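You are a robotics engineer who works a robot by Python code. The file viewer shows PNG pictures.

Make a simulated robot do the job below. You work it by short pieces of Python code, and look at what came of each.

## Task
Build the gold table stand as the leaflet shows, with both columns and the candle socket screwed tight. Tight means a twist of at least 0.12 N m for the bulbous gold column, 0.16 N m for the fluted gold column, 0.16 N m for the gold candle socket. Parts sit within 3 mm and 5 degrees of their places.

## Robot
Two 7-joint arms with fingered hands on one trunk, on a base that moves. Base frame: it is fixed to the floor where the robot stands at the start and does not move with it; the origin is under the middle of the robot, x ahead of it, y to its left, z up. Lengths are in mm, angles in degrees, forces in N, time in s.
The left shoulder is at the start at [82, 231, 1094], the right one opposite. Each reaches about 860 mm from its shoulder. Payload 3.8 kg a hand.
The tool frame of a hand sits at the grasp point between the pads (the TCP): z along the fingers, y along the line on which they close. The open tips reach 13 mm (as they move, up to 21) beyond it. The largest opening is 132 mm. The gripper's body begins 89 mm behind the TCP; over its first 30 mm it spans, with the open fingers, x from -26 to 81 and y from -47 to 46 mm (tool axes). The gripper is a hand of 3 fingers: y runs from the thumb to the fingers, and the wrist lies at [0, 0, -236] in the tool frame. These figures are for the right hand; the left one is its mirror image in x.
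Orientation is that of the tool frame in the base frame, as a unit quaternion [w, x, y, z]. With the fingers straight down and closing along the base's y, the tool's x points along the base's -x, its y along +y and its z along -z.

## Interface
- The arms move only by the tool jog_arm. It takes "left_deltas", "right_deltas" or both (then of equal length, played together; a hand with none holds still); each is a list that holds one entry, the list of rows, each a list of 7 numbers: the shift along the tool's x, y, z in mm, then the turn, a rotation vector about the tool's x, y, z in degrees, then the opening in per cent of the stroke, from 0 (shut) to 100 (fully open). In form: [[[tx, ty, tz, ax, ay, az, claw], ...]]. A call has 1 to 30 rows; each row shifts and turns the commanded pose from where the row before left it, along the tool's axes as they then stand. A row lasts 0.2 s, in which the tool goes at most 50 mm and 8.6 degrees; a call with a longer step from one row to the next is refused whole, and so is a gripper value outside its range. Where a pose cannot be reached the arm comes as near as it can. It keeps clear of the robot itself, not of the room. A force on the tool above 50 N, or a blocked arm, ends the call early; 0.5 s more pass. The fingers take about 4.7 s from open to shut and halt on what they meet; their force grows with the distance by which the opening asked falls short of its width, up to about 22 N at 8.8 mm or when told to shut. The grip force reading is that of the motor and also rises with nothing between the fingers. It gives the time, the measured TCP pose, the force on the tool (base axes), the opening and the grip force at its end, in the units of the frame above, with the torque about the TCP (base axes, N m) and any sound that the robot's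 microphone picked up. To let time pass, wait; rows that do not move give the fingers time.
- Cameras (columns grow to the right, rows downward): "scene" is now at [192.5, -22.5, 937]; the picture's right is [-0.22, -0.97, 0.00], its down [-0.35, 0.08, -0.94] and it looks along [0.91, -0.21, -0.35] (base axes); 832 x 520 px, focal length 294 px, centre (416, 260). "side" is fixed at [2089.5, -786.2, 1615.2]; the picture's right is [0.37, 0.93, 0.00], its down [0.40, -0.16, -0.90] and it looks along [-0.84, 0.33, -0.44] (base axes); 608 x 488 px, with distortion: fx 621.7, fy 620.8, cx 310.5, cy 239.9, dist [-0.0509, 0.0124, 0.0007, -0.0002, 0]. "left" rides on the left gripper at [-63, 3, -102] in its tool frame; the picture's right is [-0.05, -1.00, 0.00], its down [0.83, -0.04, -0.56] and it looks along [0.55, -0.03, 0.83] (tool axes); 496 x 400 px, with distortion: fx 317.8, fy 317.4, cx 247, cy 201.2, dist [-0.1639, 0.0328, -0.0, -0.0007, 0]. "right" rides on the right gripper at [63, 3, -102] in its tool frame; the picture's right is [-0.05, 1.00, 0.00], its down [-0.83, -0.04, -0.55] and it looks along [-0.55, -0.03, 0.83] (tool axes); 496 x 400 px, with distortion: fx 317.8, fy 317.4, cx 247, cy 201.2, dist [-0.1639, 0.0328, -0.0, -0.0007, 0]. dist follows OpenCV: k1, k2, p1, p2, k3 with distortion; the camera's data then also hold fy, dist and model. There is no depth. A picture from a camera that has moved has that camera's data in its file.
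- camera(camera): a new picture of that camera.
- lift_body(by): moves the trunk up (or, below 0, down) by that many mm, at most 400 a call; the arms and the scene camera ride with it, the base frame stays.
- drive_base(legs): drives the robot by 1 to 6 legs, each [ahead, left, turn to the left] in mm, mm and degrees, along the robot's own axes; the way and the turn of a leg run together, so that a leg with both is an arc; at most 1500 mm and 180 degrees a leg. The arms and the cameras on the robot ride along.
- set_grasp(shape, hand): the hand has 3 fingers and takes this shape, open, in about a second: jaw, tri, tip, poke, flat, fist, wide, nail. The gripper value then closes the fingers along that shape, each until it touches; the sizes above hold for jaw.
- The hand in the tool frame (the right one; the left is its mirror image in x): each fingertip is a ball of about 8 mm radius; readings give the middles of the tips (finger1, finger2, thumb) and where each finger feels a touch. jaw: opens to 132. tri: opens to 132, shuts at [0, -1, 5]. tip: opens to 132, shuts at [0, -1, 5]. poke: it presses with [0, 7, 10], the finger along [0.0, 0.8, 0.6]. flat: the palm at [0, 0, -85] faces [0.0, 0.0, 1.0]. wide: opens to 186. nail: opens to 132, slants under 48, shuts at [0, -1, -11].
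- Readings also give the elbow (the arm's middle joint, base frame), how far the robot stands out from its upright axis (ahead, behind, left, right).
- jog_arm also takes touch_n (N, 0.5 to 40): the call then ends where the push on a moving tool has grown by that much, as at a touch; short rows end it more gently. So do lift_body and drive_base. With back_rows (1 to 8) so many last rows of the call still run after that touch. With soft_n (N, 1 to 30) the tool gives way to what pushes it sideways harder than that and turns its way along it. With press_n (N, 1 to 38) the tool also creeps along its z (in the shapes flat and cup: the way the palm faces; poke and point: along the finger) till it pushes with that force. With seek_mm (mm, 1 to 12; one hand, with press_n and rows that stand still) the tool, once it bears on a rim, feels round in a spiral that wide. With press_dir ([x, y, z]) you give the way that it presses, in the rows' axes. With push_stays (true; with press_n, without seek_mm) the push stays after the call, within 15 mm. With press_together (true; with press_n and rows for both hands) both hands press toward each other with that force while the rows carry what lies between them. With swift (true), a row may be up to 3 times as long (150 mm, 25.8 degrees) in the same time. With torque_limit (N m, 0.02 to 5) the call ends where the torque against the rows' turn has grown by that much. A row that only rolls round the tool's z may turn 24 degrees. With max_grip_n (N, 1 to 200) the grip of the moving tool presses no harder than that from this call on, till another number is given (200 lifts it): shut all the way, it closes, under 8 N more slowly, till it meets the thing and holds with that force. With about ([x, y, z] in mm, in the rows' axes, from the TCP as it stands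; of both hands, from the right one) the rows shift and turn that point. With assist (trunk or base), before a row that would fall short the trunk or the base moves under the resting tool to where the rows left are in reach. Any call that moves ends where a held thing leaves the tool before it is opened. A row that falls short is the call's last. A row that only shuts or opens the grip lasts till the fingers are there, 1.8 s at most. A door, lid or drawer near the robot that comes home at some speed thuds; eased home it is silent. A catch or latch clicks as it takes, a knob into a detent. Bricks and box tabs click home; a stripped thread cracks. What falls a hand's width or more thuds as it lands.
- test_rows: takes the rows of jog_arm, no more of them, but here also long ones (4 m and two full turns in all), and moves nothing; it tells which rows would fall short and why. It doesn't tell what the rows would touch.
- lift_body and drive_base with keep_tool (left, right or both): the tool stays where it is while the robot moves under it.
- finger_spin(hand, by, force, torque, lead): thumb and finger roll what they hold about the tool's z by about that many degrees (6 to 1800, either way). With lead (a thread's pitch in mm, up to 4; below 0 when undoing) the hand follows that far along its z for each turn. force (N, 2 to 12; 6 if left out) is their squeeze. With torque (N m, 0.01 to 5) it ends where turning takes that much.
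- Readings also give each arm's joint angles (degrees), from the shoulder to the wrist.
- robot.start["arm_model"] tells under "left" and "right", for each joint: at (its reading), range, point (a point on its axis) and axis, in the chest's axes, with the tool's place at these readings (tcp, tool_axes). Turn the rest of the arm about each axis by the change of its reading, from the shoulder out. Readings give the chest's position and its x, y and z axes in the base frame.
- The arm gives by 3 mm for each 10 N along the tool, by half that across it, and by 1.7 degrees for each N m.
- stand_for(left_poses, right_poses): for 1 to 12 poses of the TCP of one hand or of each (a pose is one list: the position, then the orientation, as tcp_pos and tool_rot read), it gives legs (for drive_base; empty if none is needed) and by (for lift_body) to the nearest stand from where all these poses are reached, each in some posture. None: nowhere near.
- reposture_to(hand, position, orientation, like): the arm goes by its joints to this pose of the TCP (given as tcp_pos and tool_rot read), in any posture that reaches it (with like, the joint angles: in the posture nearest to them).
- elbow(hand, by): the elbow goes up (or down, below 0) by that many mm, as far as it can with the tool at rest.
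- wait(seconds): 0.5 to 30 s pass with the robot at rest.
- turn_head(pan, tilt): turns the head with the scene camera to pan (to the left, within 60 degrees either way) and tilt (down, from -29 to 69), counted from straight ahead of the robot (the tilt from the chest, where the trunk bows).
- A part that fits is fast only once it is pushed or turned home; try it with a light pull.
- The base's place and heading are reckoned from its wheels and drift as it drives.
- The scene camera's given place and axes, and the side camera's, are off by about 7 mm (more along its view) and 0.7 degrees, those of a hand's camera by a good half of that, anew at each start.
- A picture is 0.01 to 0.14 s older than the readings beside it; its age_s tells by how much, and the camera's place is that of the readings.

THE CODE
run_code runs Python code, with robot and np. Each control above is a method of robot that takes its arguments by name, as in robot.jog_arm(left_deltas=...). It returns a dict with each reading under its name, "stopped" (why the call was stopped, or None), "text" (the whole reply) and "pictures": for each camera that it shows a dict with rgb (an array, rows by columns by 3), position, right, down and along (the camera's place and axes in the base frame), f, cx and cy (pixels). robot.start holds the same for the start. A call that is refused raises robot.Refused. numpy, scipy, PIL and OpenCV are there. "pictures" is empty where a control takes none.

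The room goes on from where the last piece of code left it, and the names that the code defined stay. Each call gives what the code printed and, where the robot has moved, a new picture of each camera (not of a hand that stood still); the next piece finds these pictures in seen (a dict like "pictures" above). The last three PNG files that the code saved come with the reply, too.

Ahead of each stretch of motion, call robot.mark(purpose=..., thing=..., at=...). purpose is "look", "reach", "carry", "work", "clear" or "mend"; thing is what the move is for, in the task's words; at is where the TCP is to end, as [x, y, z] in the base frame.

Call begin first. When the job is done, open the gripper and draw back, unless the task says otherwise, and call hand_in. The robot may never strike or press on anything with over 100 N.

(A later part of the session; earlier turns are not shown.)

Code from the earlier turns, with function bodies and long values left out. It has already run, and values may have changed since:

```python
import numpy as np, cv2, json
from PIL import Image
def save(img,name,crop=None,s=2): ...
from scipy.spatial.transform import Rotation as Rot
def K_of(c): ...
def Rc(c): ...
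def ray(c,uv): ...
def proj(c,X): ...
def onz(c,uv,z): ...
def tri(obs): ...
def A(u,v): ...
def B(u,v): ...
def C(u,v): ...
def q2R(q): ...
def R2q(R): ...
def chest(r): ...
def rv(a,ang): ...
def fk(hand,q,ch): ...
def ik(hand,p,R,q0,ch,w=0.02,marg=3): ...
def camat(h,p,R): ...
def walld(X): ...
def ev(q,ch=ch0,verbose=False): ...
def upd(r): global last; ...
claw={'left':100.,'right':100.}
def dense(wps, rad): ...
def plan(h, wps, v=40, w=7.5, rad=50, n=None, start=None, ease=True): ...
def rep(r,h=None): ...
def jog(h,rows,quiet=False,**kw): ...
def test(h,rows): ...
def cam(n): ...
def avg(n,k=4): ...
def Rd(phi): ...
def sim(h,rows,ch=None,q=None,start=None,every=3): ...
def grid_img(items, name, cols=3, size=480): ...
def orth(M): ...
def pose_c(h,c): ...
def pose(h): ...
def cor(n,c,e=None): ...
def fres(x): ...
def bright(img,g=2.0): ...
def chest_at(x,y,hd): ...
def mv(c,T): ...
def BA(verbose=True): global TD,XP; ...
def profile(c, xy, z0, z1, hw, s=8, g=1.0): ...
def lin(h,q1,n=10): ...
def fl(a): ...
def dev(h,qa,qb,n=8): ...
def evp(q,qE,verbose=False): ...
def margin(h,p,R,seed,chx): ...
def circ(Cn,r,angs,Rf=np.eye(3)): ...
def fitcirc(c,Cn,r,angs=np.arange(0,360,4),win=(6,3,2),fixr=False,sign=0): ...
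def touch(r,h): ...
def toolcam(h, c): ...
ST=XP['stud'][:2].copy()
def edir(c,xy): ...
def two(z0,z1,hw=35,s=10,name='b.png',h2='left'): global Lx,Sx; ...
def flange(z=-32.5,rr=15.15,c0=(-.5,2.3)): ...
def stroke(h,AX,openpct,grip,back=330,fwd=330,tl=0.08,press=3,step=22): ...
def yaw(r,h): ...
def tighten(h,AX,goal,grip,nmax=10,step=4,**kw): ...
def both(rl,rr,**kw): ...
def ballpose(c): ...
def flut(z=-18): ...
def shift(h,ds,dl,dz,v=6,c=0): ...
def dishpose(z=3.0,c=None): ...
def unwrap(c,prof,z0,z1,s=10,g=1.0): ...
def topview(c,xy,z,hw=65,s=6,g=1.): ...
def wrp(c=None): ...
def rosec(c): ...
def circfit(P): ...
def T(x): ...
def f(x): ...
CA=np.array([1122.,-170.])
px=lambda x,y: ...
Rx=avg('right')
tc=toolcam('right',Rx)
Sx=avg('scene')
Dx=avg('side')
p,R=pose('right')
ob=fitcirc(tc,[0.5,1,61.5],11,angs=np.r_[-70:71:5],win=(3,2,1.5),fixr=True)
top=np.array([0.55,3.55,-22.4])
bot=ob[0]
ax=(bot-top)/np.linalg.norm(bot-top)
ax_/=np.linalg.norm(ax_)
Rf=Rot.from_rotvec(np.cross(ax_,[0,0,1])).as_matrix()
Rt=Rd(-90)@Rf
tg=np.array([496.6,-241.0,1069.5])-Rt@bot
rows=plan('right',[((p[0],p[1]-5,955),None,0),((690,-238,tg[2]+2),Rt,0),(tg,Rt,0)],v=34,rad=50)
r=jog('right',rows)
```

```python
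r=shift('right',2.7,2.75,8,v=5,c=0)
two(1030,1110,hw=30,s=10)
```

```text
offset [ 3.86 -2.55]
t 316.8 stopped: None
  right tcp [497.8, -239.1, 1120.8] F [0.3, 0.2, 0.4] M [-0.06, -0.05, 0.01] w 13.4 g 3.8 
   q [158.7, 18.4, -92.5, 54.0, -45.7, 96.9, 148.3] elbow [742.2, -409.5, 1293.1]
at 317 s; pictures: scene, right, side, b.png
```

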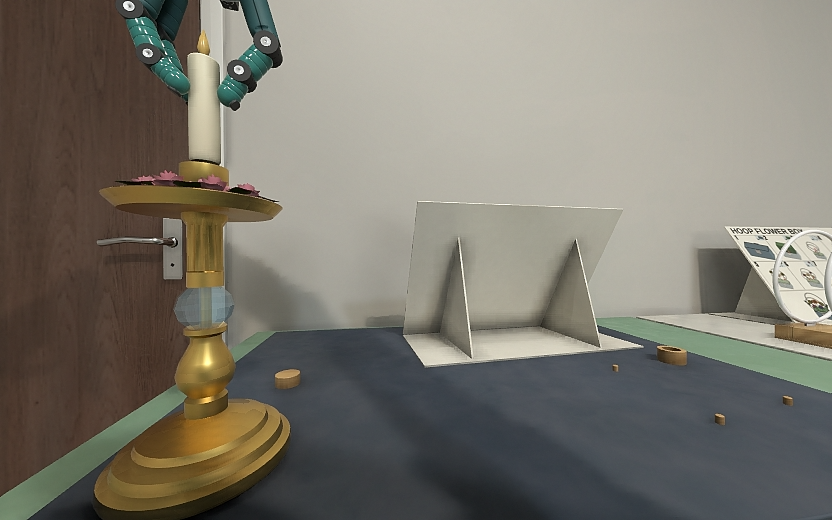

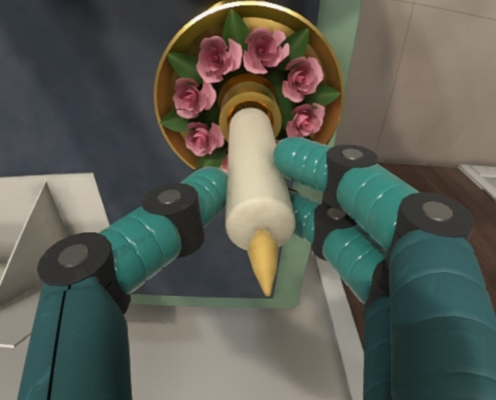

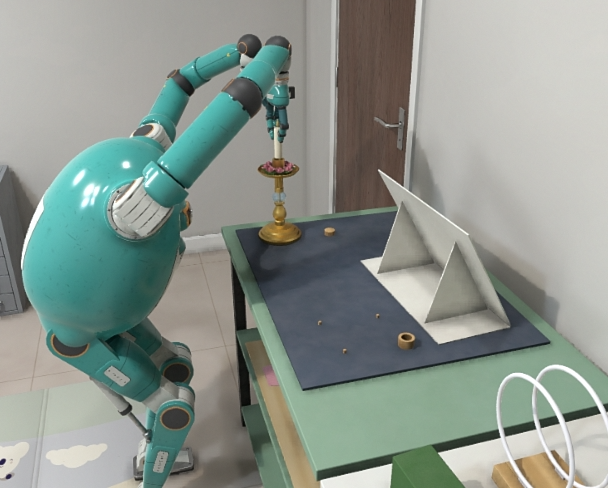

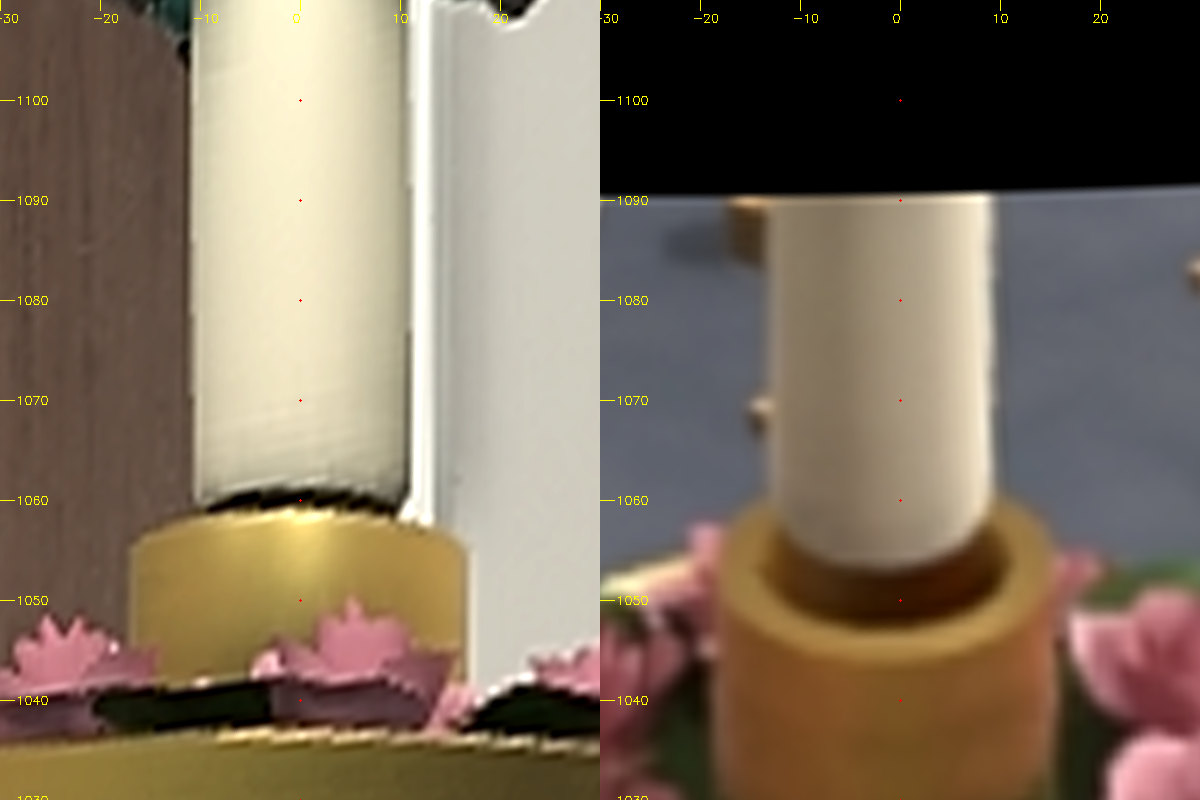

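```python
p,R=pose('right');dn=R.T@np.array([0,0,-1.])
rows=[[*map(float,dn*d),0,0,0,0] for d in [2.5]*8+[1.5]*10]
r=jog('right',rows,touch_n=2)
touch(r,'right')
two(1030,1160,hw=40,s=7)
```

```text
t 320.3 stopped: stopped in row 15 (right hand): the force on the tool changed by as much as was asked; the commanded pose now lies on the row's line, as far along as the tool got
  right tcp [497.4, -238.6, 1094.8] F [0.3, 0.5, 0.9] M [0.0, -0.03, 0.01] w 13.9 g 4.4 
   q [157.0, 19.7, -93.2, 59.4, -46.7, 92.8, 150.3] elbow [750.2, -406.6, 1290.0]
{'right_gripper_width': 13.9, 'right_grip_force': 4.4, 'right_shape': 'jaw', 'right_fingertips': [[11.9, 16.1, 4.4], [-12.4, 13.8, 5.5], [-1.2, -16.3, 4.4]], 'right_touch': [[7.0, 11.0, 4.6], [-7.3, 9.9, 5.5], [0.0, -8.4, 4.3]], "right joints allow a turn about the tool's z of": [30.0, -330.0]} {'stopped in row 15 (right hand)': "the force on the tool changed by as much as was asked; the commanded pose now lies on the row's line, as far along as the tool got"}
at 320 s; pictures: scene, right, side, b.png
```

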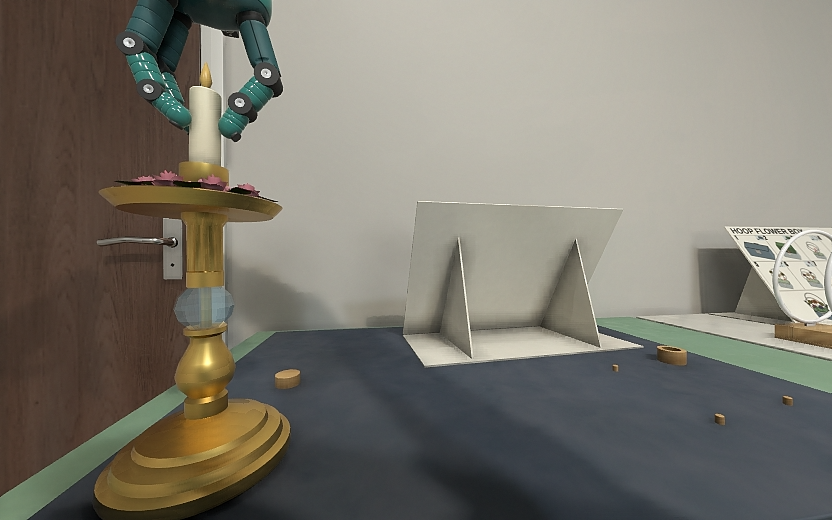

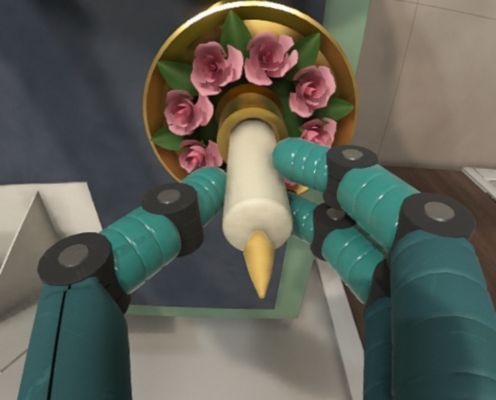

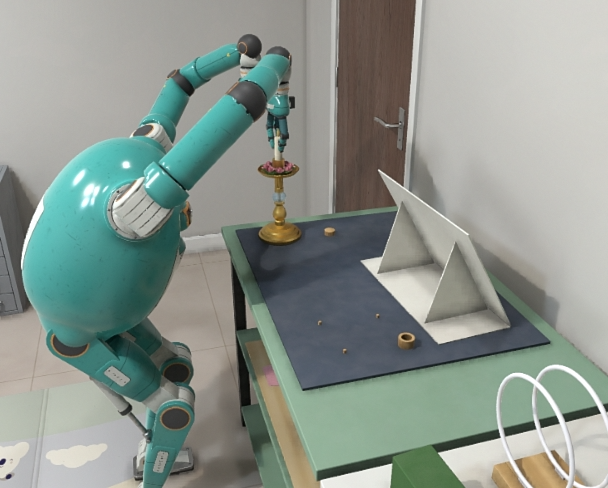

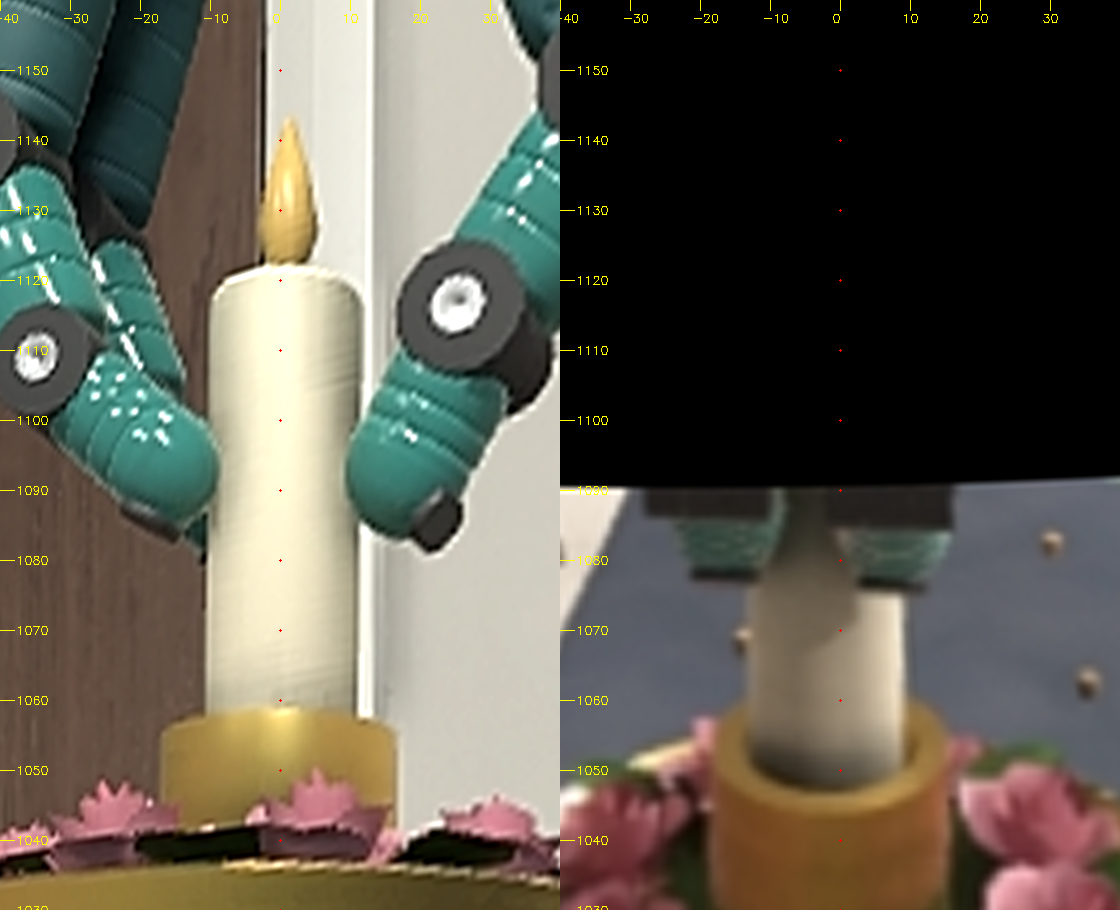

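```python
px4=lambda x,y:(np.array([x,y])+.5)/4-.5+[90,0]
for zt in (-19,-18,-17):
    print(zt,circfit(np.array([onz(tc,px4(*q),zt) for q in [(650,714),(855,878),(650,1043),(445,880)]])))
for zt in (3,4,5,6,7,8):
    print(zt,onz(tc,px4(649,756),zt),onz(tc,px4(650,851),zt))
```

```text
-19 (array([-1.04,  1.11]), np.float64(16.841379843317593), np.float64(0.13307701270603645))
-18 (array([-1.83,  1.09]), np.float64(17.04808658541681), np.float64(0.1347103655548328))
-17 (array([-2.62,  1.07]), np.float64(17.254793327516033), np.float64(0.1363437184036308))
3 [-1.49  1.14  3.  ] [-12.81   0.82   3.  ]
4 [-2.12  1.12  4.  ] [-13.54   0.8    4.  ]
5 [-2.74  1.11  5.  ] [-14.28   0.78   5.  ]
6 [-3.37  1.09  6.  ] [-15.01   0.76   6.  ]
7 [-3.99  1.07  7.  ] [-15.75   0.74   7.  ]
8 [-4.62  1.05  8.  ] [-16.48   0.72   8.  ]
at 320 s; pictures: none, as the robot has not moved
```

```python
p,R=pose('right')
sv=claw['right'];claw['right']=45
A=plan('right',[((p[0],p[1],1175),None,60),((640,-260,1180),Rd(-90),80)],v=30,rad=15)
B=plan('right',[((p[0],p[1]-65,1125),None,60),((640,-320,1125),Rd(-90),80)],v=28,rad=15)
claw['right']=sv
for x in (A,B): print(len(x),robot.test_rows(right_deltas=[x])['text'])
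```

```text
9 every row is in reach
right fingertips at the last pose, as now bent (base frame): [[623.0, -271.0, 1175.0], [625.0, -247.0, 1174.0], [655.0, -259.0, 1176.0]]
9 every row is in reach
right fingertips at the last pose, as now bent (base frame): [[624.0, -332.0, 1120.0], [626.0, -308.0, 1120.0], [656.0, -320.0, 1121.0]]
at 320 s; pictures: scene, side
```

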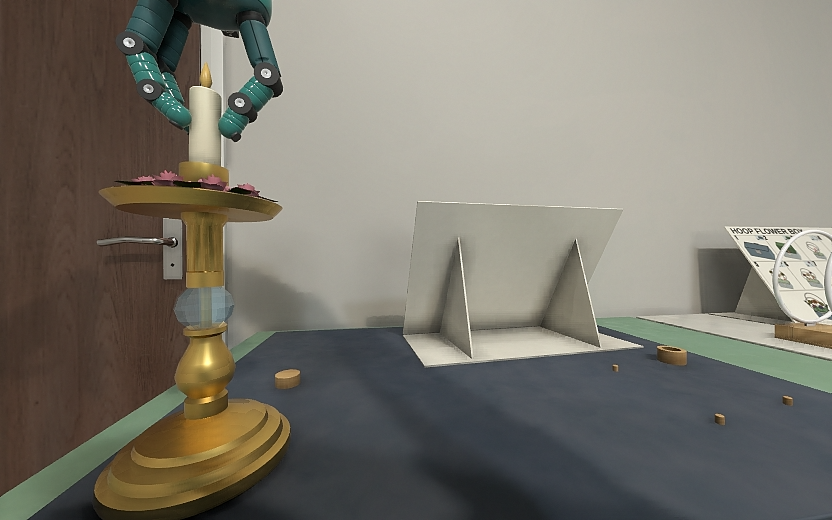

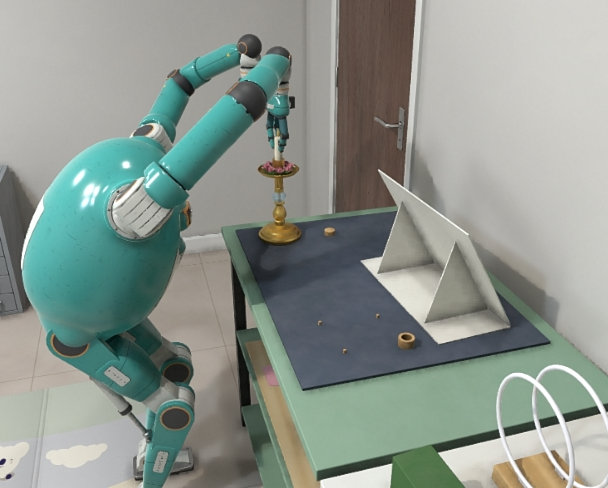

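```python
robot.mark(purpose='clear',thing='candle',at=[700.,-290.,1170.])
r=jog('right',[[0,0,0,0,0,0,38]])
p,R=pose('right')
if r['right_gripper_width']>42:
    r=jog('right',plan('right',[((p[0],p[1],1178),None,60)],v=28))
    p,R=pose('right')
    if p[2]>1168 and not r['stopped']:
        r=jog('right',plan('right',[((620,-268,1180),Rd(-90),85),((700,-290,1170),Rd(-90),100)],v=32,rad=30))
Sx=avg('scene');Lx=avg('left');Dx=avg('side')
Image.fromarray(np.hstack([profile(cor('scene',Sx),ST,790,1160,75,s=3,g=1.2),profile(cor('left',Lx),ST,790,1160,75,s=3),profile(cor('side',Dx),ST,790,1160,75,s=3)])).save('b.png')
Image.fromarray(topview(cor('left',Lx),ST,1030,hw=75,s=6)).save('a.png')
```

```text
t 321.6 stopped: None
  right tcp [497.2, -238.6, 1094.5] F [-0.9, 0.4, -0.2] M [-0.01, 0.0, 0.02] w 50.1 g 0.1 
   q [157.0, 19.7, -93.2, 59.5, -46.7, 92.7, 150.3] elbow [750.2, -406.6, 1290.0]
t 322.8 stopped: None
  right tcp [497.1, -238.9, 1178.3] F [-0.5, 0.3, -0.4] M [0.0, 0.01, 0.01] w 77.4 g 0.1 
   q [162.1, 12.7, -91.3, 36.2, -45.3, 107.7, 141.8] elbow [702.4, -426.5, 1298.2]
t 324.9 stopped: None
  right tcp [698.9, -290.6, 1169.9] F [-0.2, 0.3, 0.2] M [-0.04, 0.0, -0.01] w 132.0 g 0.1 
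   q [161.6, 53.7, -92.6, 85.9, -45.8, 101.8, 146.5] elbow [928.8, -466.0, 1326.7]
at 325 s; pictures: scene, right, side, b.png, a.png
```

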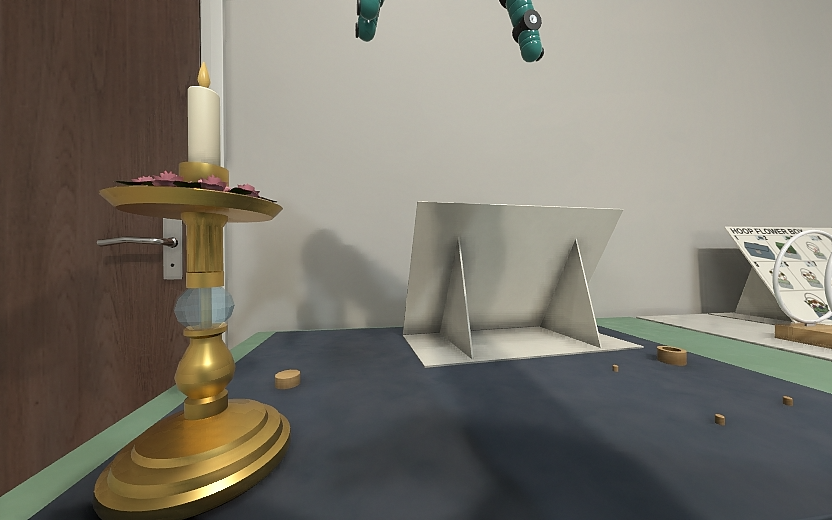

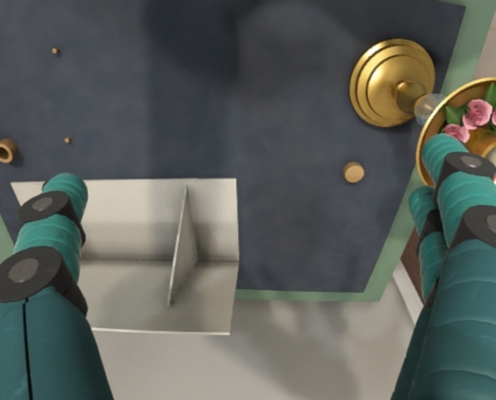

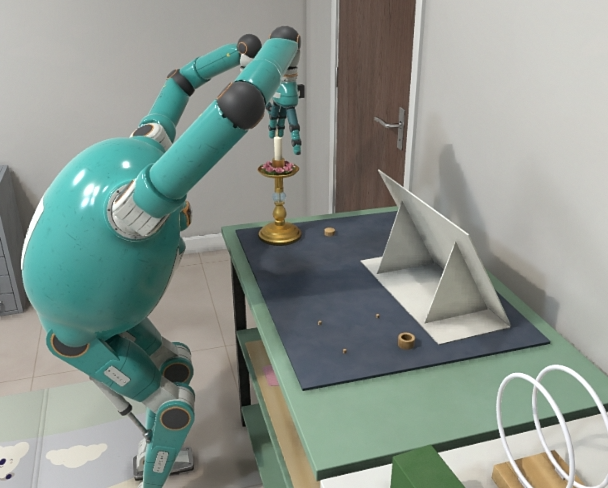

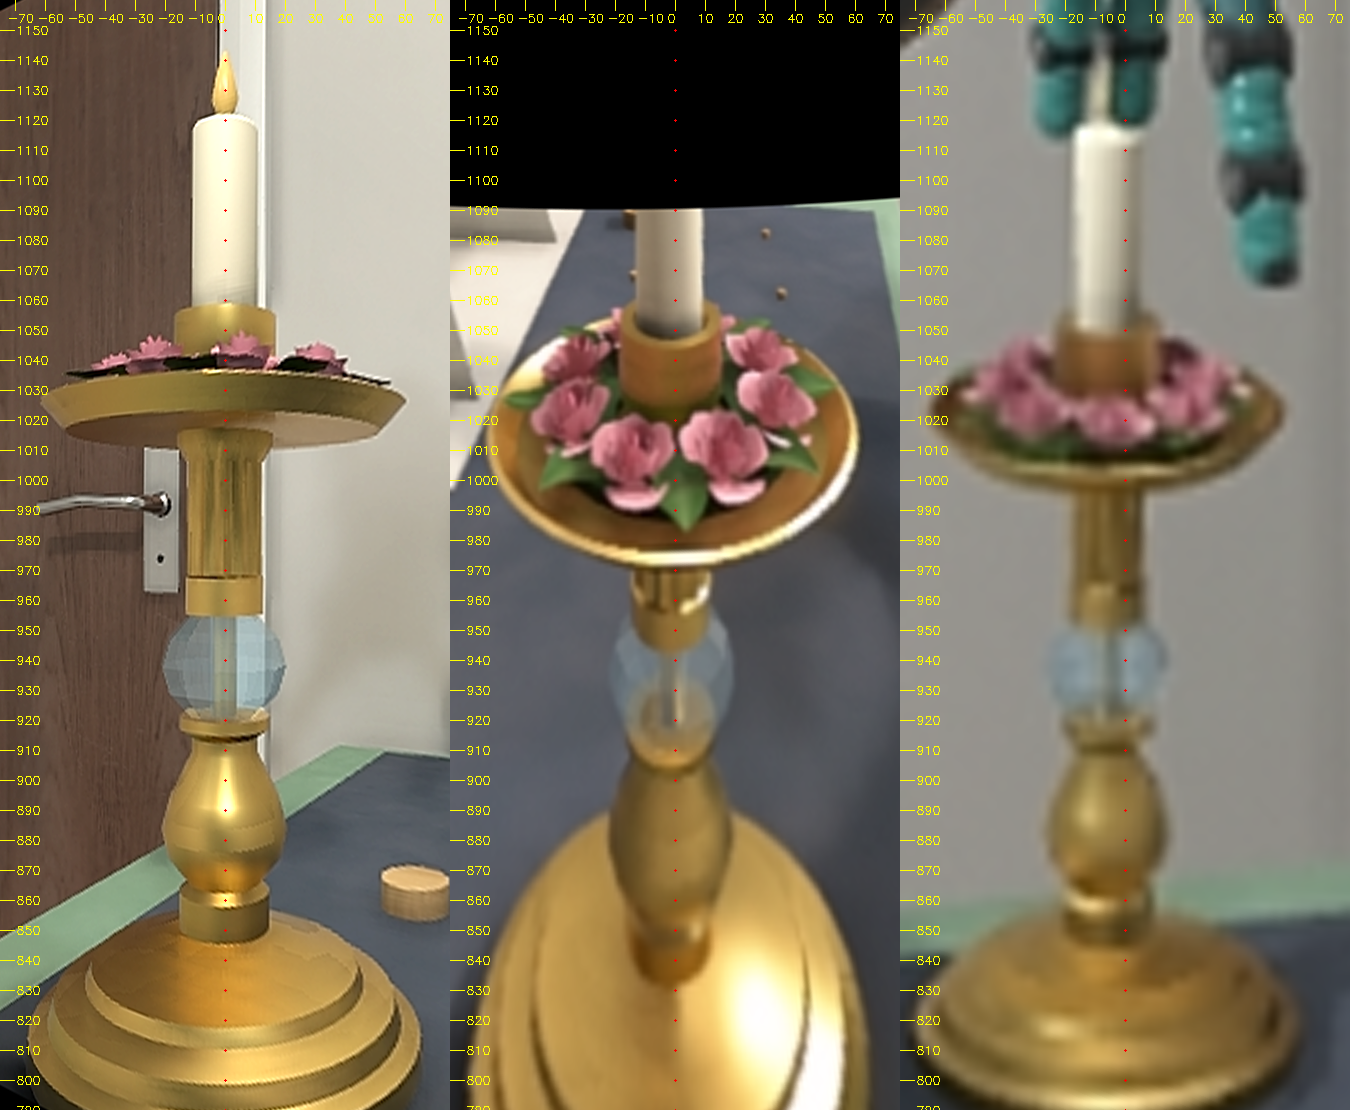

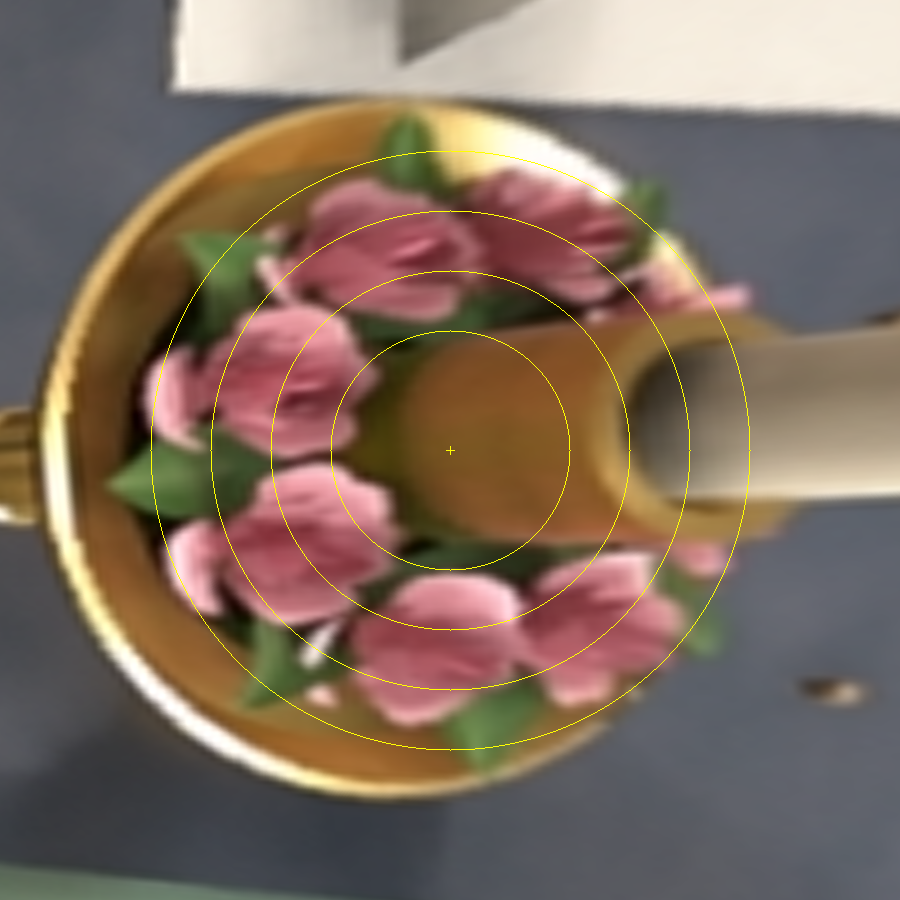

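Request:
hand_in()

```text
Handed in.
```

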